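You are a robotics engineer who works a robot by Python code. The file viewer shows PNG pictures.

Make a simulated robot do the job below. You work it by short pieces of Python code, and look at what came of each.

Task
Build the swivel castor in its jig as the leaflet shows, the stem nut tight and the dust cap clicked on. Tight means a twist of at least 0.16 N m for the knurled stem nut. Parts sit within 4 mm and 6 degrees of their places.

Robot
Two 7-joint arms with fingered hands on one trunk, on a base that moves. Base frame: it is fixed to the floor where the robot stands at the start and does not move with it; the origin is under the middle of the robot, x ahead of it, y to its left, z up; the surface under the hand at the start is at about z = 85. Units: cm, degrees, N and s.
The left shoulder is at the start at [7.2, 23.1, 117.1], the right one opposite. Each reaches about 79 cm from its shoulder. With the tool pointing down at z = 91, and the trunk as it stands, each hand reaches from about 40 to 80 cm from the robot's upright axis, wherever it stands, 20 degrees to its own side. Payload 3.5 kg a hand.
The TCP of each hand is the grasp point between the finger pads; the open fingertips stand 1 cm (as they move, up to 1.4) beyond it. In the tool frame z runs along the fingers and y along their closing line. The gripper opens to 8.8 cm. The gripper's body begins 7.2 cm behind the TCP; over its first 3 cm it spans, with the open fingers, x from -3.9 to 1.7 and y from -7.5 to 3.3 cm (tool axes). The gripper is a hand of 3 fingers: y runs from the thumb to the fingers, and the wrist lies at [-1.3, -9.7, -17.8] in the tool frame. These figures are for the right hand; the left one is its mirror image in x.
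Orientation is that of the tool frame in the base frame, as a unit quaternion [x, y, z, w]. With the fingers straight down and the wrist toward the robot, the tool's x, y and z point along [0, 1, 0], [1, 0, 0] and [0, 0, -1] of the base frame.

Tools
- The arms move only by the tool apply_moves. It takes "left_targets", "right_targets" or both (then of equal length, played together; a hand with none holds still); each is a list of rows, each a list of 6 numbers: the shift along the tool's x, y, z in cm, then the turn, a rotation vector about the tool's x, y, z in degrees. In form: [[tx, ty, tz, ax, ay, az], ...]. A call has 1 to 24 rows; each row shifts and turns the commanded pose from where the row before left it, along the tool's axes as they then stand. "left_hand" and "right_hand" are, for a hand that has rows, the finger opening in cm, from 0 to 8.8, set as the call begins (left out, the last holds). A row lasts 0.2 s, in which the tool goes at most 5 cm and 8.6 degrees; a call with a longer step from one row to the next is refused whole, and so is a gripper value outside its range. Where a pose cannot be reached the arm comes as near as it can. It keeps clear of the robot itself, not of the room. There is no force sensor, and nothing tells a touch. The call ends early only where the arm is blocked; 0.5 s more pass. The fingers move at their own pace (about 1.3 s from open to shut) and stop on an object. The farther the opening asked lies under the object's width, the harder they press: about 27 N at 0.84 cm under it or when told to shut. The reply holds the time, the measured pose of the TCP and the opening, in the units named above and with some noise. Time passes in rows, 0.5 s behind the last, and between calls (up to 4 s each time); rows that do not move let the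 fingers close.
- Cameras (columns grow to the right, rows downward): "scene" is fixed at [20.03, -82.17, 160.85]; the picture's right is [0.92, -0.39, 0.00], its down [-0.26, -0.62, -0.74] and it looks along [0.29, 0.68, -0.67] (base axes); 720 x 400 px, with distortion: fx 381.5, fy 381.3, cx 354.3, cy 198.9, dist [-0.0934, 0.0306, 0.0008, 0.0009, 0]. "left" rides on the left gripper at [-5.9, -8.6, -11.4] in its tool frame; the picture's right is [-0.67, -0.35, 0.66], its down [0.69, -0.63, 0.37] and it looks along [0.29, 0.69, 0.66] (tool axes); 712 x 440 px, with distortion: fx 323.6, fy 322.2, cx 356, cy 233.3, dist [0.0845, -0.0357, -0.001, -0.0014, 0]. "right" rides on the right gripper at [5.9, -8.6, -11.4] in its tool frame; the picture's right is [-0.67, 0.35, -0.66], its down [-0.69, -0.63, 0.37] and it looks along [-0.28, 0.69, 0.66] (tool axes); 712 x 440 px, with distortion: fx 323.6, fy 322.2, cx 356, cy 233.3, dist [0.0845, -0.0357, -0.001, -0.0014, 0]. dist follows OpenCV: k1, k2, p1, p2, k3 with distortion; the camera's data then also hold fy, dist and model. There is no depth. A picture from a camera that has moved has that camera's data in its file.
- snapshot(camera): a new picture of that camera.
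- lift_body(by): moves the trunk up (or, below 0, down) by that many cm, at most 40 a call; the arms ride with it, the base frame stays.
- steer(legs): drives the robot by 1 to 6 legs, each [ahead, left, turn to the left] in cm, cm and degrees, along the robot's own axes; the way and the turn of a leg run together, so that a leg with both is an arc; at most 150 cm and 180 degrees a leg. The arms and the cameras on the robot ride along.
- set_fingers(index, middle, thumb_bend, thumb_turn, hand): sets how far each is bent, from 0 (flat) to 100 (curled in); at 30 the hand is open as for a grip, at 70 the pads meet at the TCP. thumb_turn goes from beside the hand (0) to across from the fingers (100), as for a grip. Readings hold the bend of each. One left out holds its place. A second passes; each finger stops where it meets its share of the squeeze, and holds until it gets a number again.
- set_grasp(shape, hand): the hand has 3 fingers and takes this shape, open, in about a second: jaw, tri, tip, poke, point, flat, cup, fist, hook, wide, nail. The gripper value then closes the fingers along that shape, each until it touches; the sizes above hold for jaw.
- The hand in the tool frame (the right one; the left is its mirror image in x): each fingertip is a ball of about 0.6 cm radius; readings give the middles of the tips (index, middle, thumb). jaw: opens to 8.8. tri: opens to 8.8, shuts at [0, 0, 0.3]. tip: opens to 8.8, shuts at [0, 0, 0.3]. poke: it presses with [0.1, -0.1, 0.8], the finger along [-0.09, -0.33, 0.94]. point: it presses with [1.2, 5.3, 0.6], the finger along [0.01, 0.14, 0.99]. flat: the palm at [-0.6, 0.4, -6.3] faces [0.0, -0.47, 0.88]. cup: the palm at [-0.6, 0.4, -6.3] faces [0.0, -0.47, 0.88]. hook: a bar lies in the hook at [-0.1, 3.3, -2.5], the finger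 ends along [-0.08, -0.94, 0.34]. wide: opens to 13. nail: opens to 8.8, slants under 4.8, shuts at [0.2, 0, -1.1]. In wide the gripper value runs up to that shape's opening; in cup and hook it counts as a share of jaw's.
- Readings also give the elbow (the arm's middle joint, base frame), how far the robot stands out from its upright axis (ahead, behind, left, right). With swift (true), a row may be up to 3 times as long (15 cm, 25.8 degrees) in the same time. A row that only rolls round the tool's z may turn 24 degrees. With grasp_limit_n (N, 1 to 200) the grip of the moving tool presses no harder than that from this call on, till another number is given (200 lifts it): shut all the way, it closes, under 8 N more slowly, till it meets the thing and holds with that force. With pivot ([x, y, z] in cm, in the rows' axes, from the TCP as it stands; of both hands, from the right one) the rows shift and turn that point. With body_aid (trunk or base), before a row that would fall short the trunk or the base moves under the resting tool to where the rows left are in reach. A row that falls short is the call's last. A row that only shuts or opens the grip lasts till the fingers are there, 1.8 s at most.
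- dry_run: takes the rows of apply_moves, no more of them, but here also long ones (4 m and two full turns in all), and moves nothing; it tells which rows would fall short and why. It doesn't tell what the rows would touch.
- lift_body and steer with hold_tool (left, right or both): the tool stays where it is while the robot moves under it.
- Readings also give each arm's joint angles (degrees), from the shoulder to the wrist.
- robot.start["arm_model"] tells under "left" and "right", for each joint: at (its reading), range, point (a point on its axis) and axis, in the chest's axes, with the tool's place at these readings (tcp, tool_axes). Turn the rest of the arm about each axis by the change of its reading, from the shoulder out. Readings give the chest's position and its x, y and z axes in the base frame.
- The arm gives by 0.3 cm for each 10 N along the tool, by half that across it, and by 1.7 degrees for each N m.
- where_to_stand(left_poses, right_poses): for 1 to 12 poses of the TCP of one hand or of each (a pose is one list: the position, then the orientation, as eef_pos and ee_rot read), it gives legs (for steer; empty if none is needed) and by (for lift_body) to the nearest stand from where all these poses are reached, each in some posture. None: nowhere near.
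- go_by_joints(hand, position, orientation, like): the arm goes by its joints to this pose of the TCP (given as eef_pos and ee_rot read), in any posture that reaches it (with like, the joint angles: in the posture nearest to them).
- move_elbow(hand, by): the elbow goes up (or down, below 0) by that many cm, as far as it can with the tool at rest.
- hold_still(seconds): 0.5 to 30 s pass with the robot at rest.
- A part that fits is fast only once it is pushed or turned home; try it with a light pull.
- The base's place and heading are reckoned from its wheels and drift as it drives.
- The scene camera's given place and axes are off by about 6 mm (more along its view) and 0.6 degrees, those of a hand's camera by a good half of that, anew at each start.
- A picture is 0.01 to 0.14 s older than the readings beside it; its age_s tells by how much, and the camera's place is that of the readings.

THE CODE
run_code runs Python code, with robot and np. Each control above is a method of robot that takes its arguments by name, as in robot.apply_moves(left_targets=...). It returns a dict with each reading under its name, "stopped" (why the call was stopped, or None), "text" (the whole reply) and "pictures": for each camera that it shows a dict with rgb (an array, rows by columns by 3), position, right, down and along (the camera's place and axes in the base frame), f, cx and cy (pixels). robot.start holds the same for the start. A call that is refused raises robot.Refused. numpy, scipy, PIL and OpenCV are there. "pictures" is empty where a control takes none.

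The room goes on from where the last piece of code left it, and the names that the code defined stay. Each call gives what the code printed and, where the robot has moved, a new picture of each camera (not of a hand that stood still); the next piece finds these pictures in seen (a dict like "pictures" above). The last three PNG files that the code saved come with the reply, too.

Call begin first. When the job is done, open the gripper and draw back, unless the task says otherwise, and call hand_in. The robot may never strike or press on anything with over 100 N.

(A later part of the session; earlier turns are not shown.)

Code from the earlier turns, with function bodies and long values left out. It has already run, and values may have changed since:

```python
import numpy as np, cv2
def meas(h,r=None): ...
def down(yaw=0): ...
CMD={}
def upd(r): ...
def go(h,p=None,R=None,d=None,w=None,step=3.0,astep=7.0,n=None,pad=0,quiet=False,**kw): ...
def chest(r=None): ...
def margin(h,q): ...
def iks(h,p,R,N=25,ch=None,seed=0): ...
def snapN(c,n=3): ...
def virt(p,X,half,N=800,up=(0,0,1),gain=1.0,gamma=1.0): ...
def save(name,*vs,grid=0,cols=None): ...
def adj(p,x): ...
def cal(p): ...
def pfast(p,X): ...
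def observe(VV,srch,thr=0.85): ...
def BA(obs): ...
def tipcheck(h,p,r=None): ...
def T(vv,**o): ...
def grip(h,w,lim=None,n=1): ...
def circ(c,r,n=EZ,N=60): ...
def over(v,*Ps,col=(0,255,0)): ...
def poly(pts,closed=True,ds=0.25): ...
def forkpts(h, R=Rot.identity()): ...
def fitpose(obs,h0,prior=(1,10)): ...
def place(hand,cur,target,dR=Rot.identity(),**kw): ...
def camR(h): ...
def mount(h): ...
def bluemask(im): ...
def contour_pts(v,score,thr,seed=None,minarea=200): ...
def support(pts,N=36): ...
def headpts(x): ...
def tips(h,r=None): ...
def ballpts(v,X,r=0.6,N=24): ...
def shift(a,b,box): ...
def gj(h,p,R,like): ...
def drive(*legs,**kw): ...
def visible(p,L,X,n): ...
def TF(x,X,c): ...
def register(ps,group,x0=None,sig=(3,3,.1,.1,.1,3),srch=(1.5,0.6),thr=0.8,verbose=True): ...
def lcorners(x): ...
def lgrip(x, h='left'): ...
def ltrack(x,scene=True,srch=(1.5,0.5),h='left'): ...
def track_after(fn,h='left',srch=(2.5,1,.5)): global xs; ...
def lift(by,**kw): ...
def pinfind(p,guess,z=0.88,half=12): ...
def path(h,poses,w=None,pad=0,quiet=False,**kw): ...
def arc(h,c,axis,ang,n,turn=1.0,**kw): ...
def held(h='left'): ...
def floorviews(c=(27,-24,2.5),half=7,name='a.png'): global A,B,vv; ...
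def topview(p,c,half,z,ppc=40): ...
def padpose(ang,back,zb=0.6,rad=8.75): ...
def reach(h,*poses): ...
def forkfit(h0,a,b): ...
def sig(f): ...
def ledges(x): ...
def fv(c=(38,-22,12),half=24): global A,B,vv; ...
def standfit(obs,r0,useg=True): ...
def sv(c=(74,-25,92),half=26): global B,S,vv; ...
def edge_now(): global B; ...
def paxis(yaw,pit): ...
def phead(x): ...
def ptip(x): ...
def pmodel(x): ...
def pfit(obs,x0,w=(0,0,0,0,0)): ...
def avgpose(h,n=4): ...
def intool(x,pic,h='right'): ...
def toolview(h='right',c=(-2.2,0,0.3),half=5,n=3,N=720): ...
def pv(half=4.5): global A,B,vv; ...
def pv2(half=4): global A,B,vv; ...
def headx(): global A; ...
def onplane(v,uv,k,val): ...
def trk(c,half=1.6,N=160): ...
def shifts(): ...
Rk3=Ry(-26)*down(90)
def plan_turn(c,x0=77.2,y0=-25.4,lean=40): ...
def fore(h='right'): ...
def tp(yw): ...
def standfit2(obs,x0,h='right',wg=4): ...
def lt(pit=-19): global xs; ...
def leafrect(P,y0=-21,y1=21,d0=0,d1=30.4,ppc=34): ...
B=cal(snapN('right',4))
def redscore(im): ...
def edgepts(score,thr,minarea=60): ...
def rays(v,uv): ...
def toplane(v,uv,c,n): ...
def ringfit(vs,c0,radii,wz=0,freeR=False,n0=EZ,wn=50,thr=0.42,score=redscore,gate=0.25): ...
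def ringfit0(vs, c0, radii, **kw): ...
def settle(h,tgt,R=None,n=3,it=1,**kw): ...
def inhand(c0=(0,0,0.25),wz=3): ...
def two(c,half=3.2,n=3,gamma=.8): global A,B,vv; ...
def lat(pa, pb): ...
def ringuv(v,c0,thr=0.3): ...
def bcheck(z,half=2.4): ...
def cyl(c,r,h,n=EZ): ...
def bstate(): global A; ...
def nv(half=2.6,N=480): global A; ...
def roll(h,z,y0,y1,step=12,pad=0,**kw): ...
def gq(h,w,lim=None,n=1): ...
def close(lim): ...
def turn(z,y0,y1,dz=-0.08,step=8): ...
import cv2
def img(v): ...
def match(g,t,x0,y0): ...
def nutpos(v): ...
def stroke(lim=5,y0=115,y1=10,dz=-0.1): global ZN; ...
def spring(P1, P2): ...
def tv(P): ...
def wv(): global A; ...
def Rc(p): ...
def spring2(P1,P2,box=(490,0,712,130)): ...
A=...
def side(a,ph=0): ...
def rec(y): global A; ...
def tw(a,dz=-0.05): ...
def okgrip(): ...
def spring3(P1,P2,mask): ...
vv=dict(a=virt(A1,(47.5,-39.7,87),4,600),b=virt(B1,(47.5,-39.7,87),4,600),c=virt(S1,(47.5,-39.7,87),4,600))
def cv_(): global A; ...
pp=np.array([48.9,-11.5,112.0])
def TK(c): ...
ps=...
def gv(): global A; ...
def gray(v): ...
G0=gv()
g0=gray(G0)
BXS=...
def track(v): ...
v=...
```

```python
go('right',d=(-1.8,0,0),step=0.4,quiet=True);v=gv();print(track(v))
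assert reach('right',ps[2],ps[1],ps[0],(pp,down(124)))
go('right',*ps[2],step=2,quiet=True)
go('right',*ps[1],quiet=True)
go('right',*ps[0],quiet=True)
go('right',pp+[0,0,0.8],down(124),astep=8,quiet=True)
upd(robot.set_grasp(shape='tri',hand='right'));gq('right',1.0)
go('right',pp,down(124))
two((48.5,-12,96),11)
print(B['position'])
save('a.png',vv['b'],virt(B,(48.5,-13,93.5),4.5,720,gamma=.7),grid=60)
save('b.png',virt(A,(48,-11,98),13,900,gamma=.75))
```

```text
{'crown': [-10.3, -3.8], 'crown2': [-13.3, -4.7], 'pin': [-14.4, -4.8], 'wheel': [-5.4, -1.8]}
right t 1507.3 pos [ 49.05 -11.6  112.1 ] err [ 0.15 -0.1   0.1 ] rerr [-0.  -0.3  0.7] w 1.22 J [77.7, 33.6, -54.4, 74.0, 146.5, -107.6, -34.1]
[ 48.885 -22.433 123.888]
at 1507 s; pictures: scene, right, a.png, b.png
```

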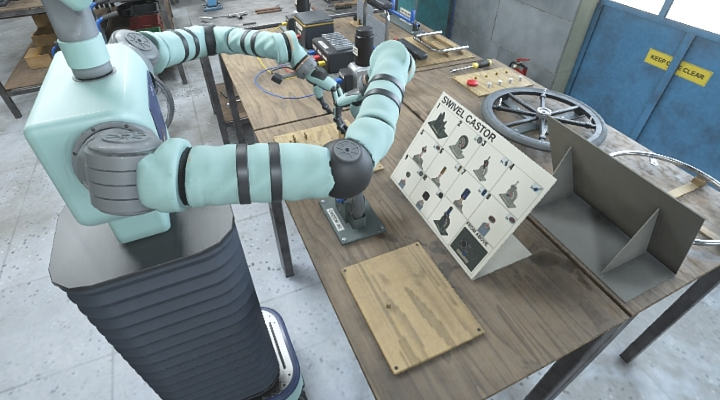

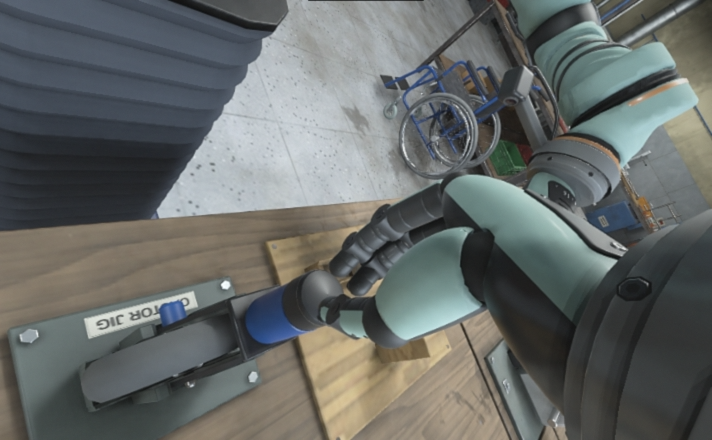

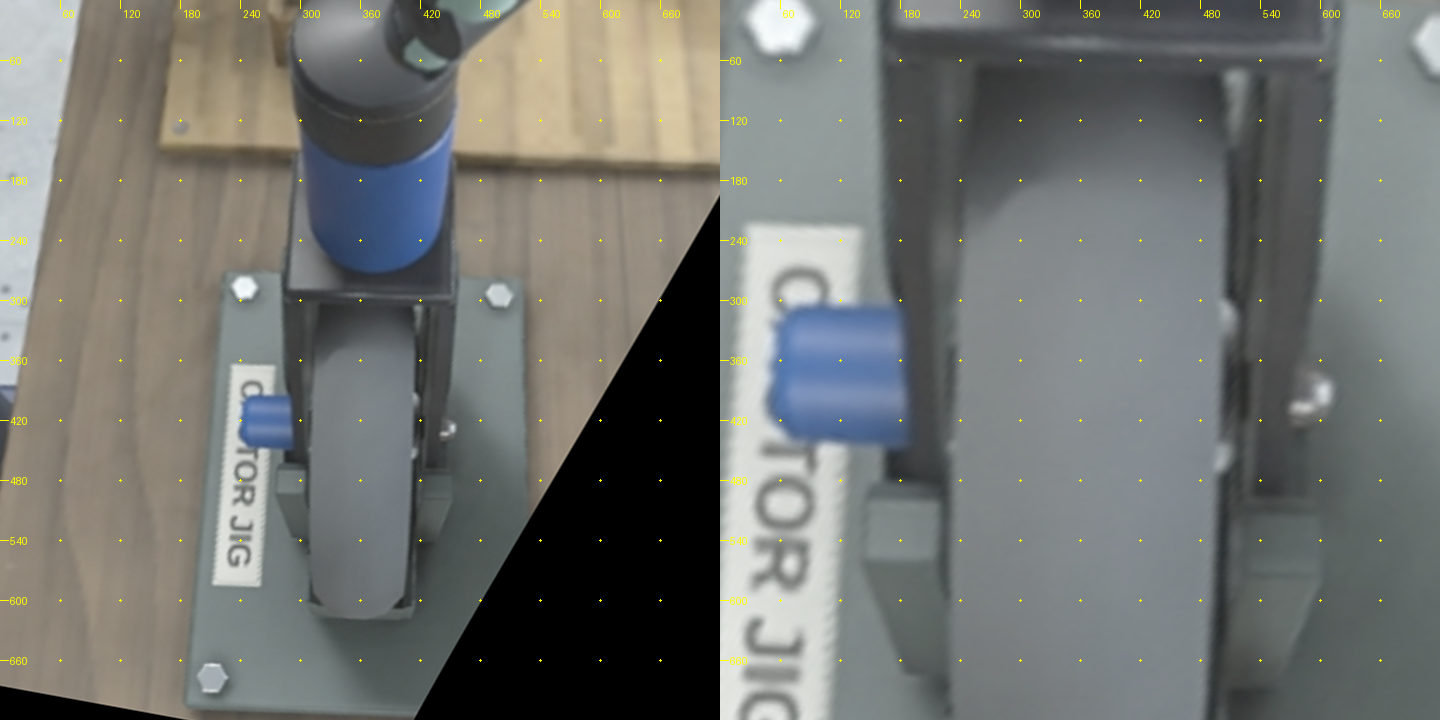

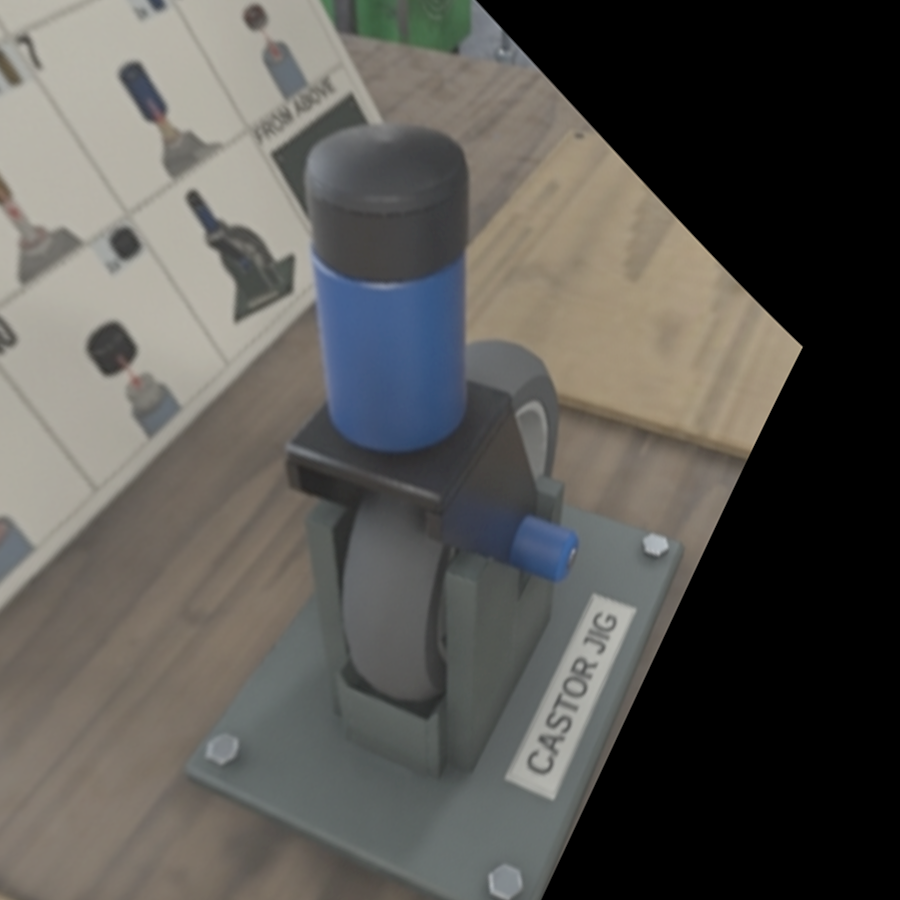

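```python
assert reach('right',((48,-14,116),down(100)),((43,-27,116),down(20)))
go('right',(48,-14,116),down(100),quiet=True)
go('right',(43,-27,116),down(20))
gq('right',8.8,lim=200,n=2)
pl,Rl=CMD['left']
assert reach('left',((50,9,115),Rl),((43,22,116),down(-20)))
go('left',(50,9,115),Rl,quiet=True)
go('left',(43,22,116),down(-20))
gq('left',8.8,n=2)
upd(robot.hold_still(seconds=2))
S=snapN('scene',4)
from PIL import Image
im=np.vstack([np.asarray(robot.start['pictures']['scene']['rgb']),np.asarray(S['rgb'])])
Image.fromarray(im.astype(np.uint8)).resize((1440,1600),Image.LANCZOS).save('a.png')
Sc=cal(S);A=cal(snapN('left',3));B=cal(snapN('right',3))
save('b.png',virt(Sc,(48,-11,97),14,620),virt(A,(48,-11,97),14,620),virt(B,(48,-11,97),14,620),cols=3)
```

```text
right t 1511.9 pos [ 43.12 -27.08 116.08] err [ 0.12 -0.08  0.08] rerr [-0.2  0.1  0.8] w 1.22 J [75.6, 80.7, -59.0, 133.9, 94.9, -81.0, 79.9]
left t 1516.7 pos [ 42.61  21.79 116.06] err [-0.39 -0.21  0.06] rerr [ 0.   0.  -0.2] w 0.59 J [52.8, 100.8, -43.3, 127.5, 104.2, -62.2, 45.2]
at 1529 s; pictures: scene, right, left, a.png, b.png
```

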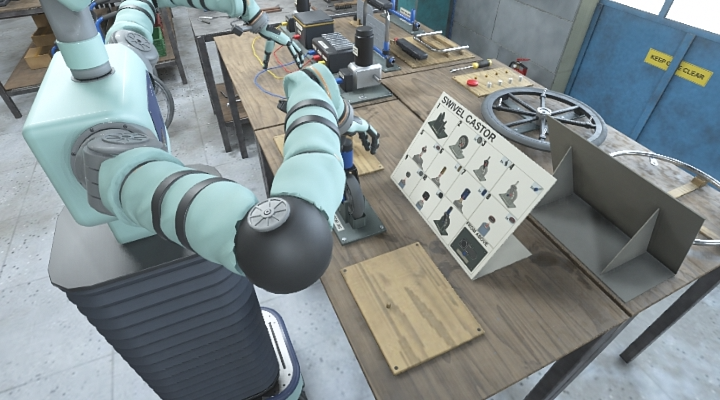

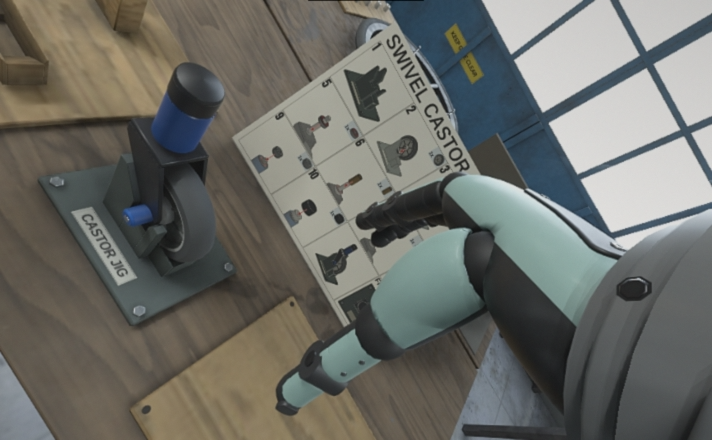

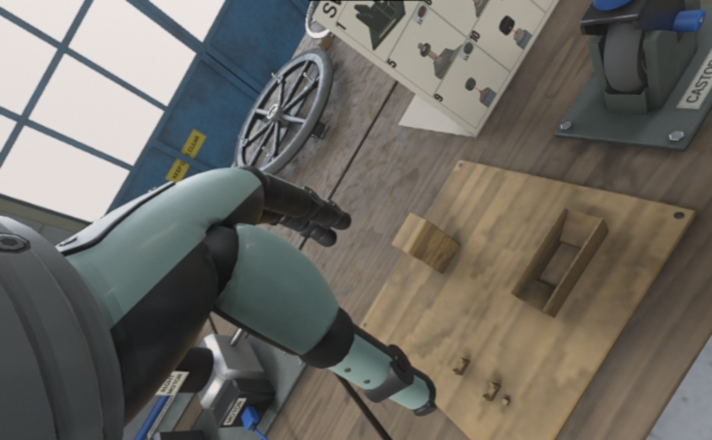

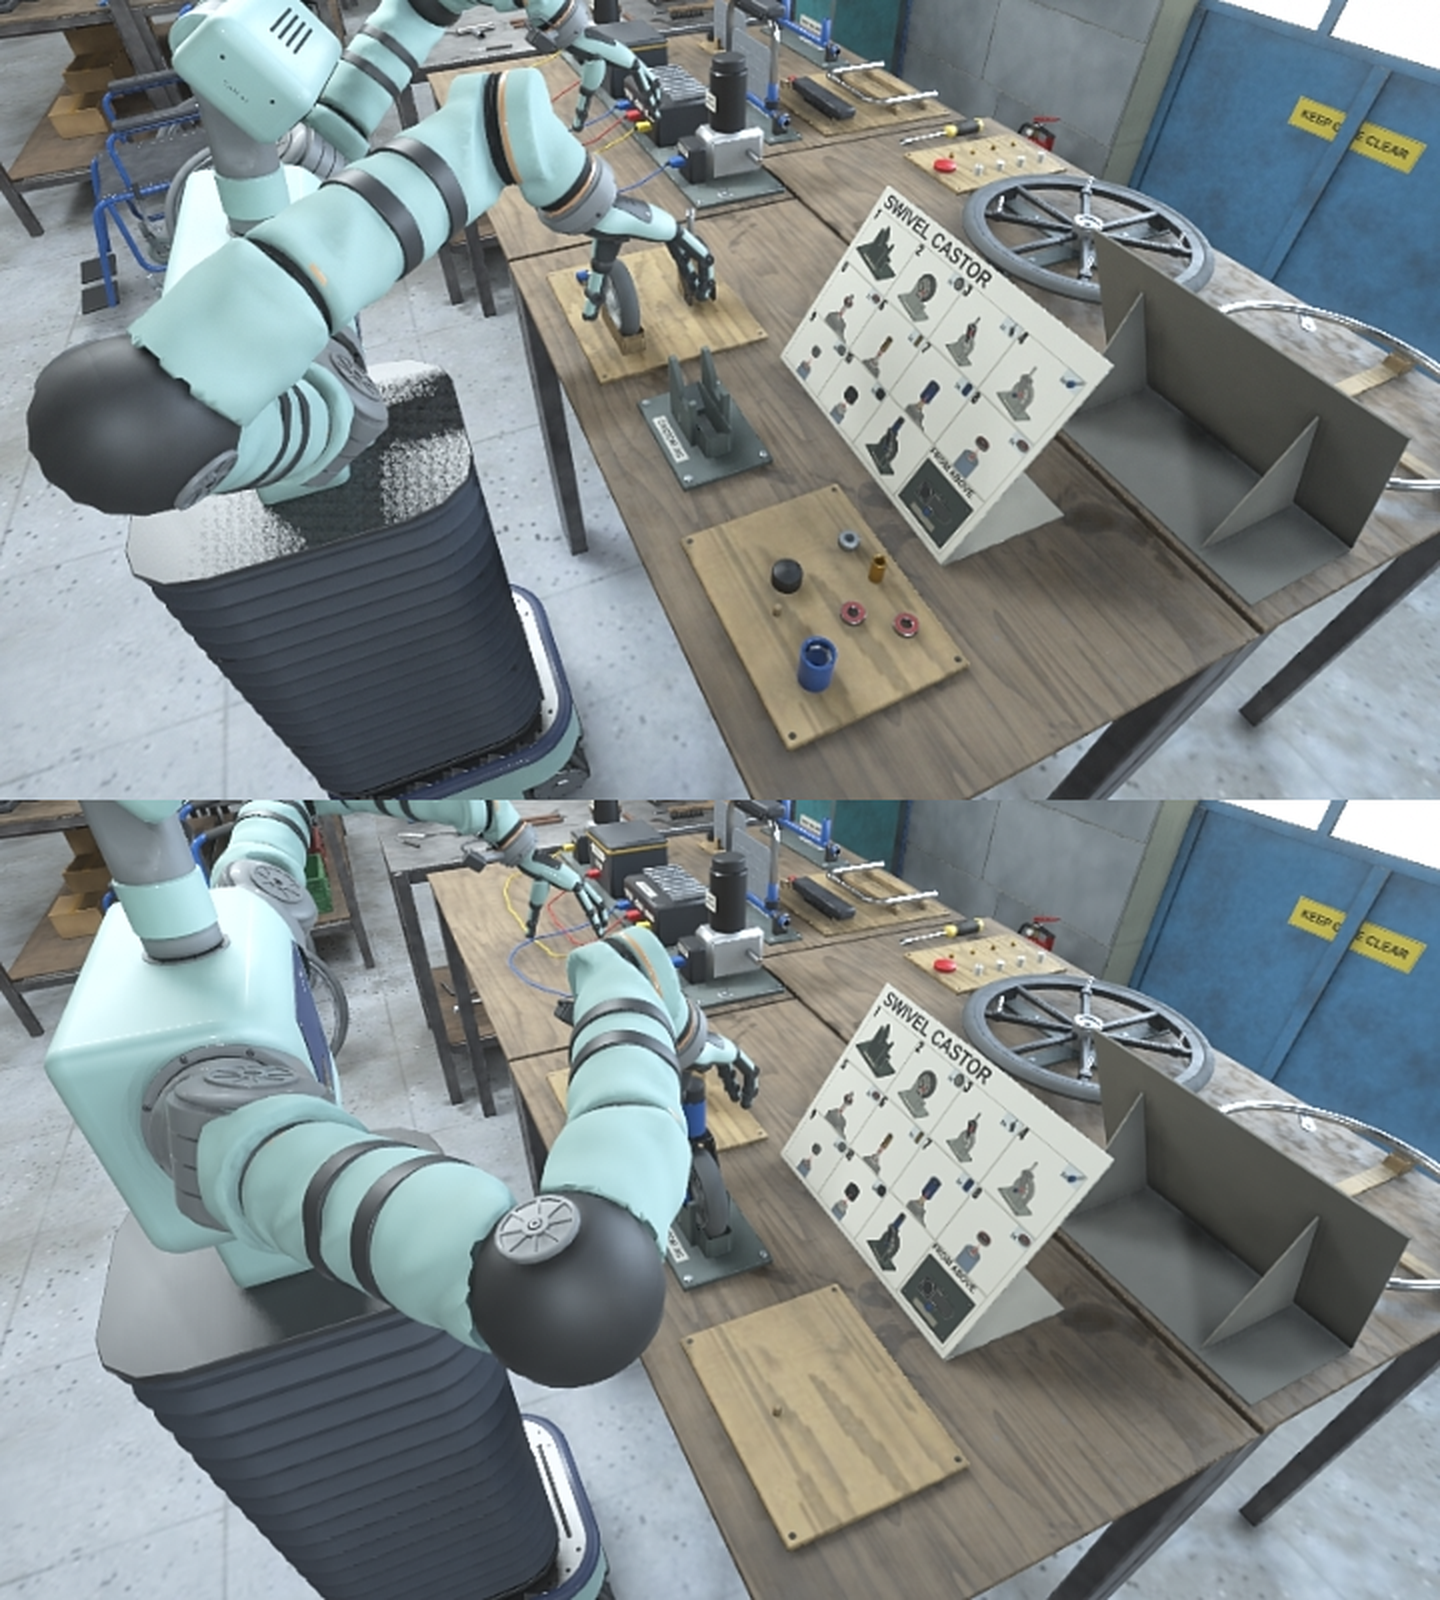

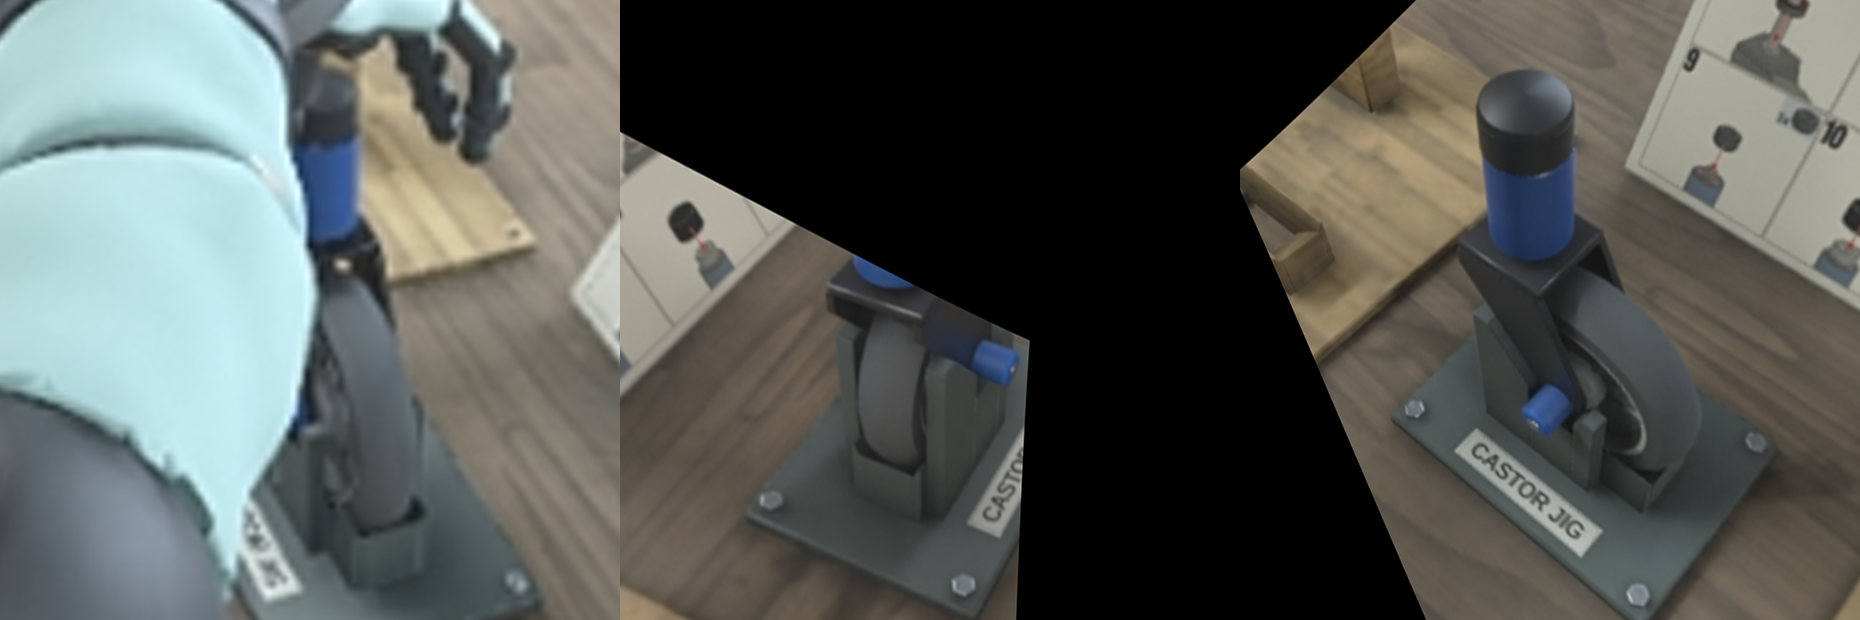

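Request:
hand_in()

```text
Handed in.
```

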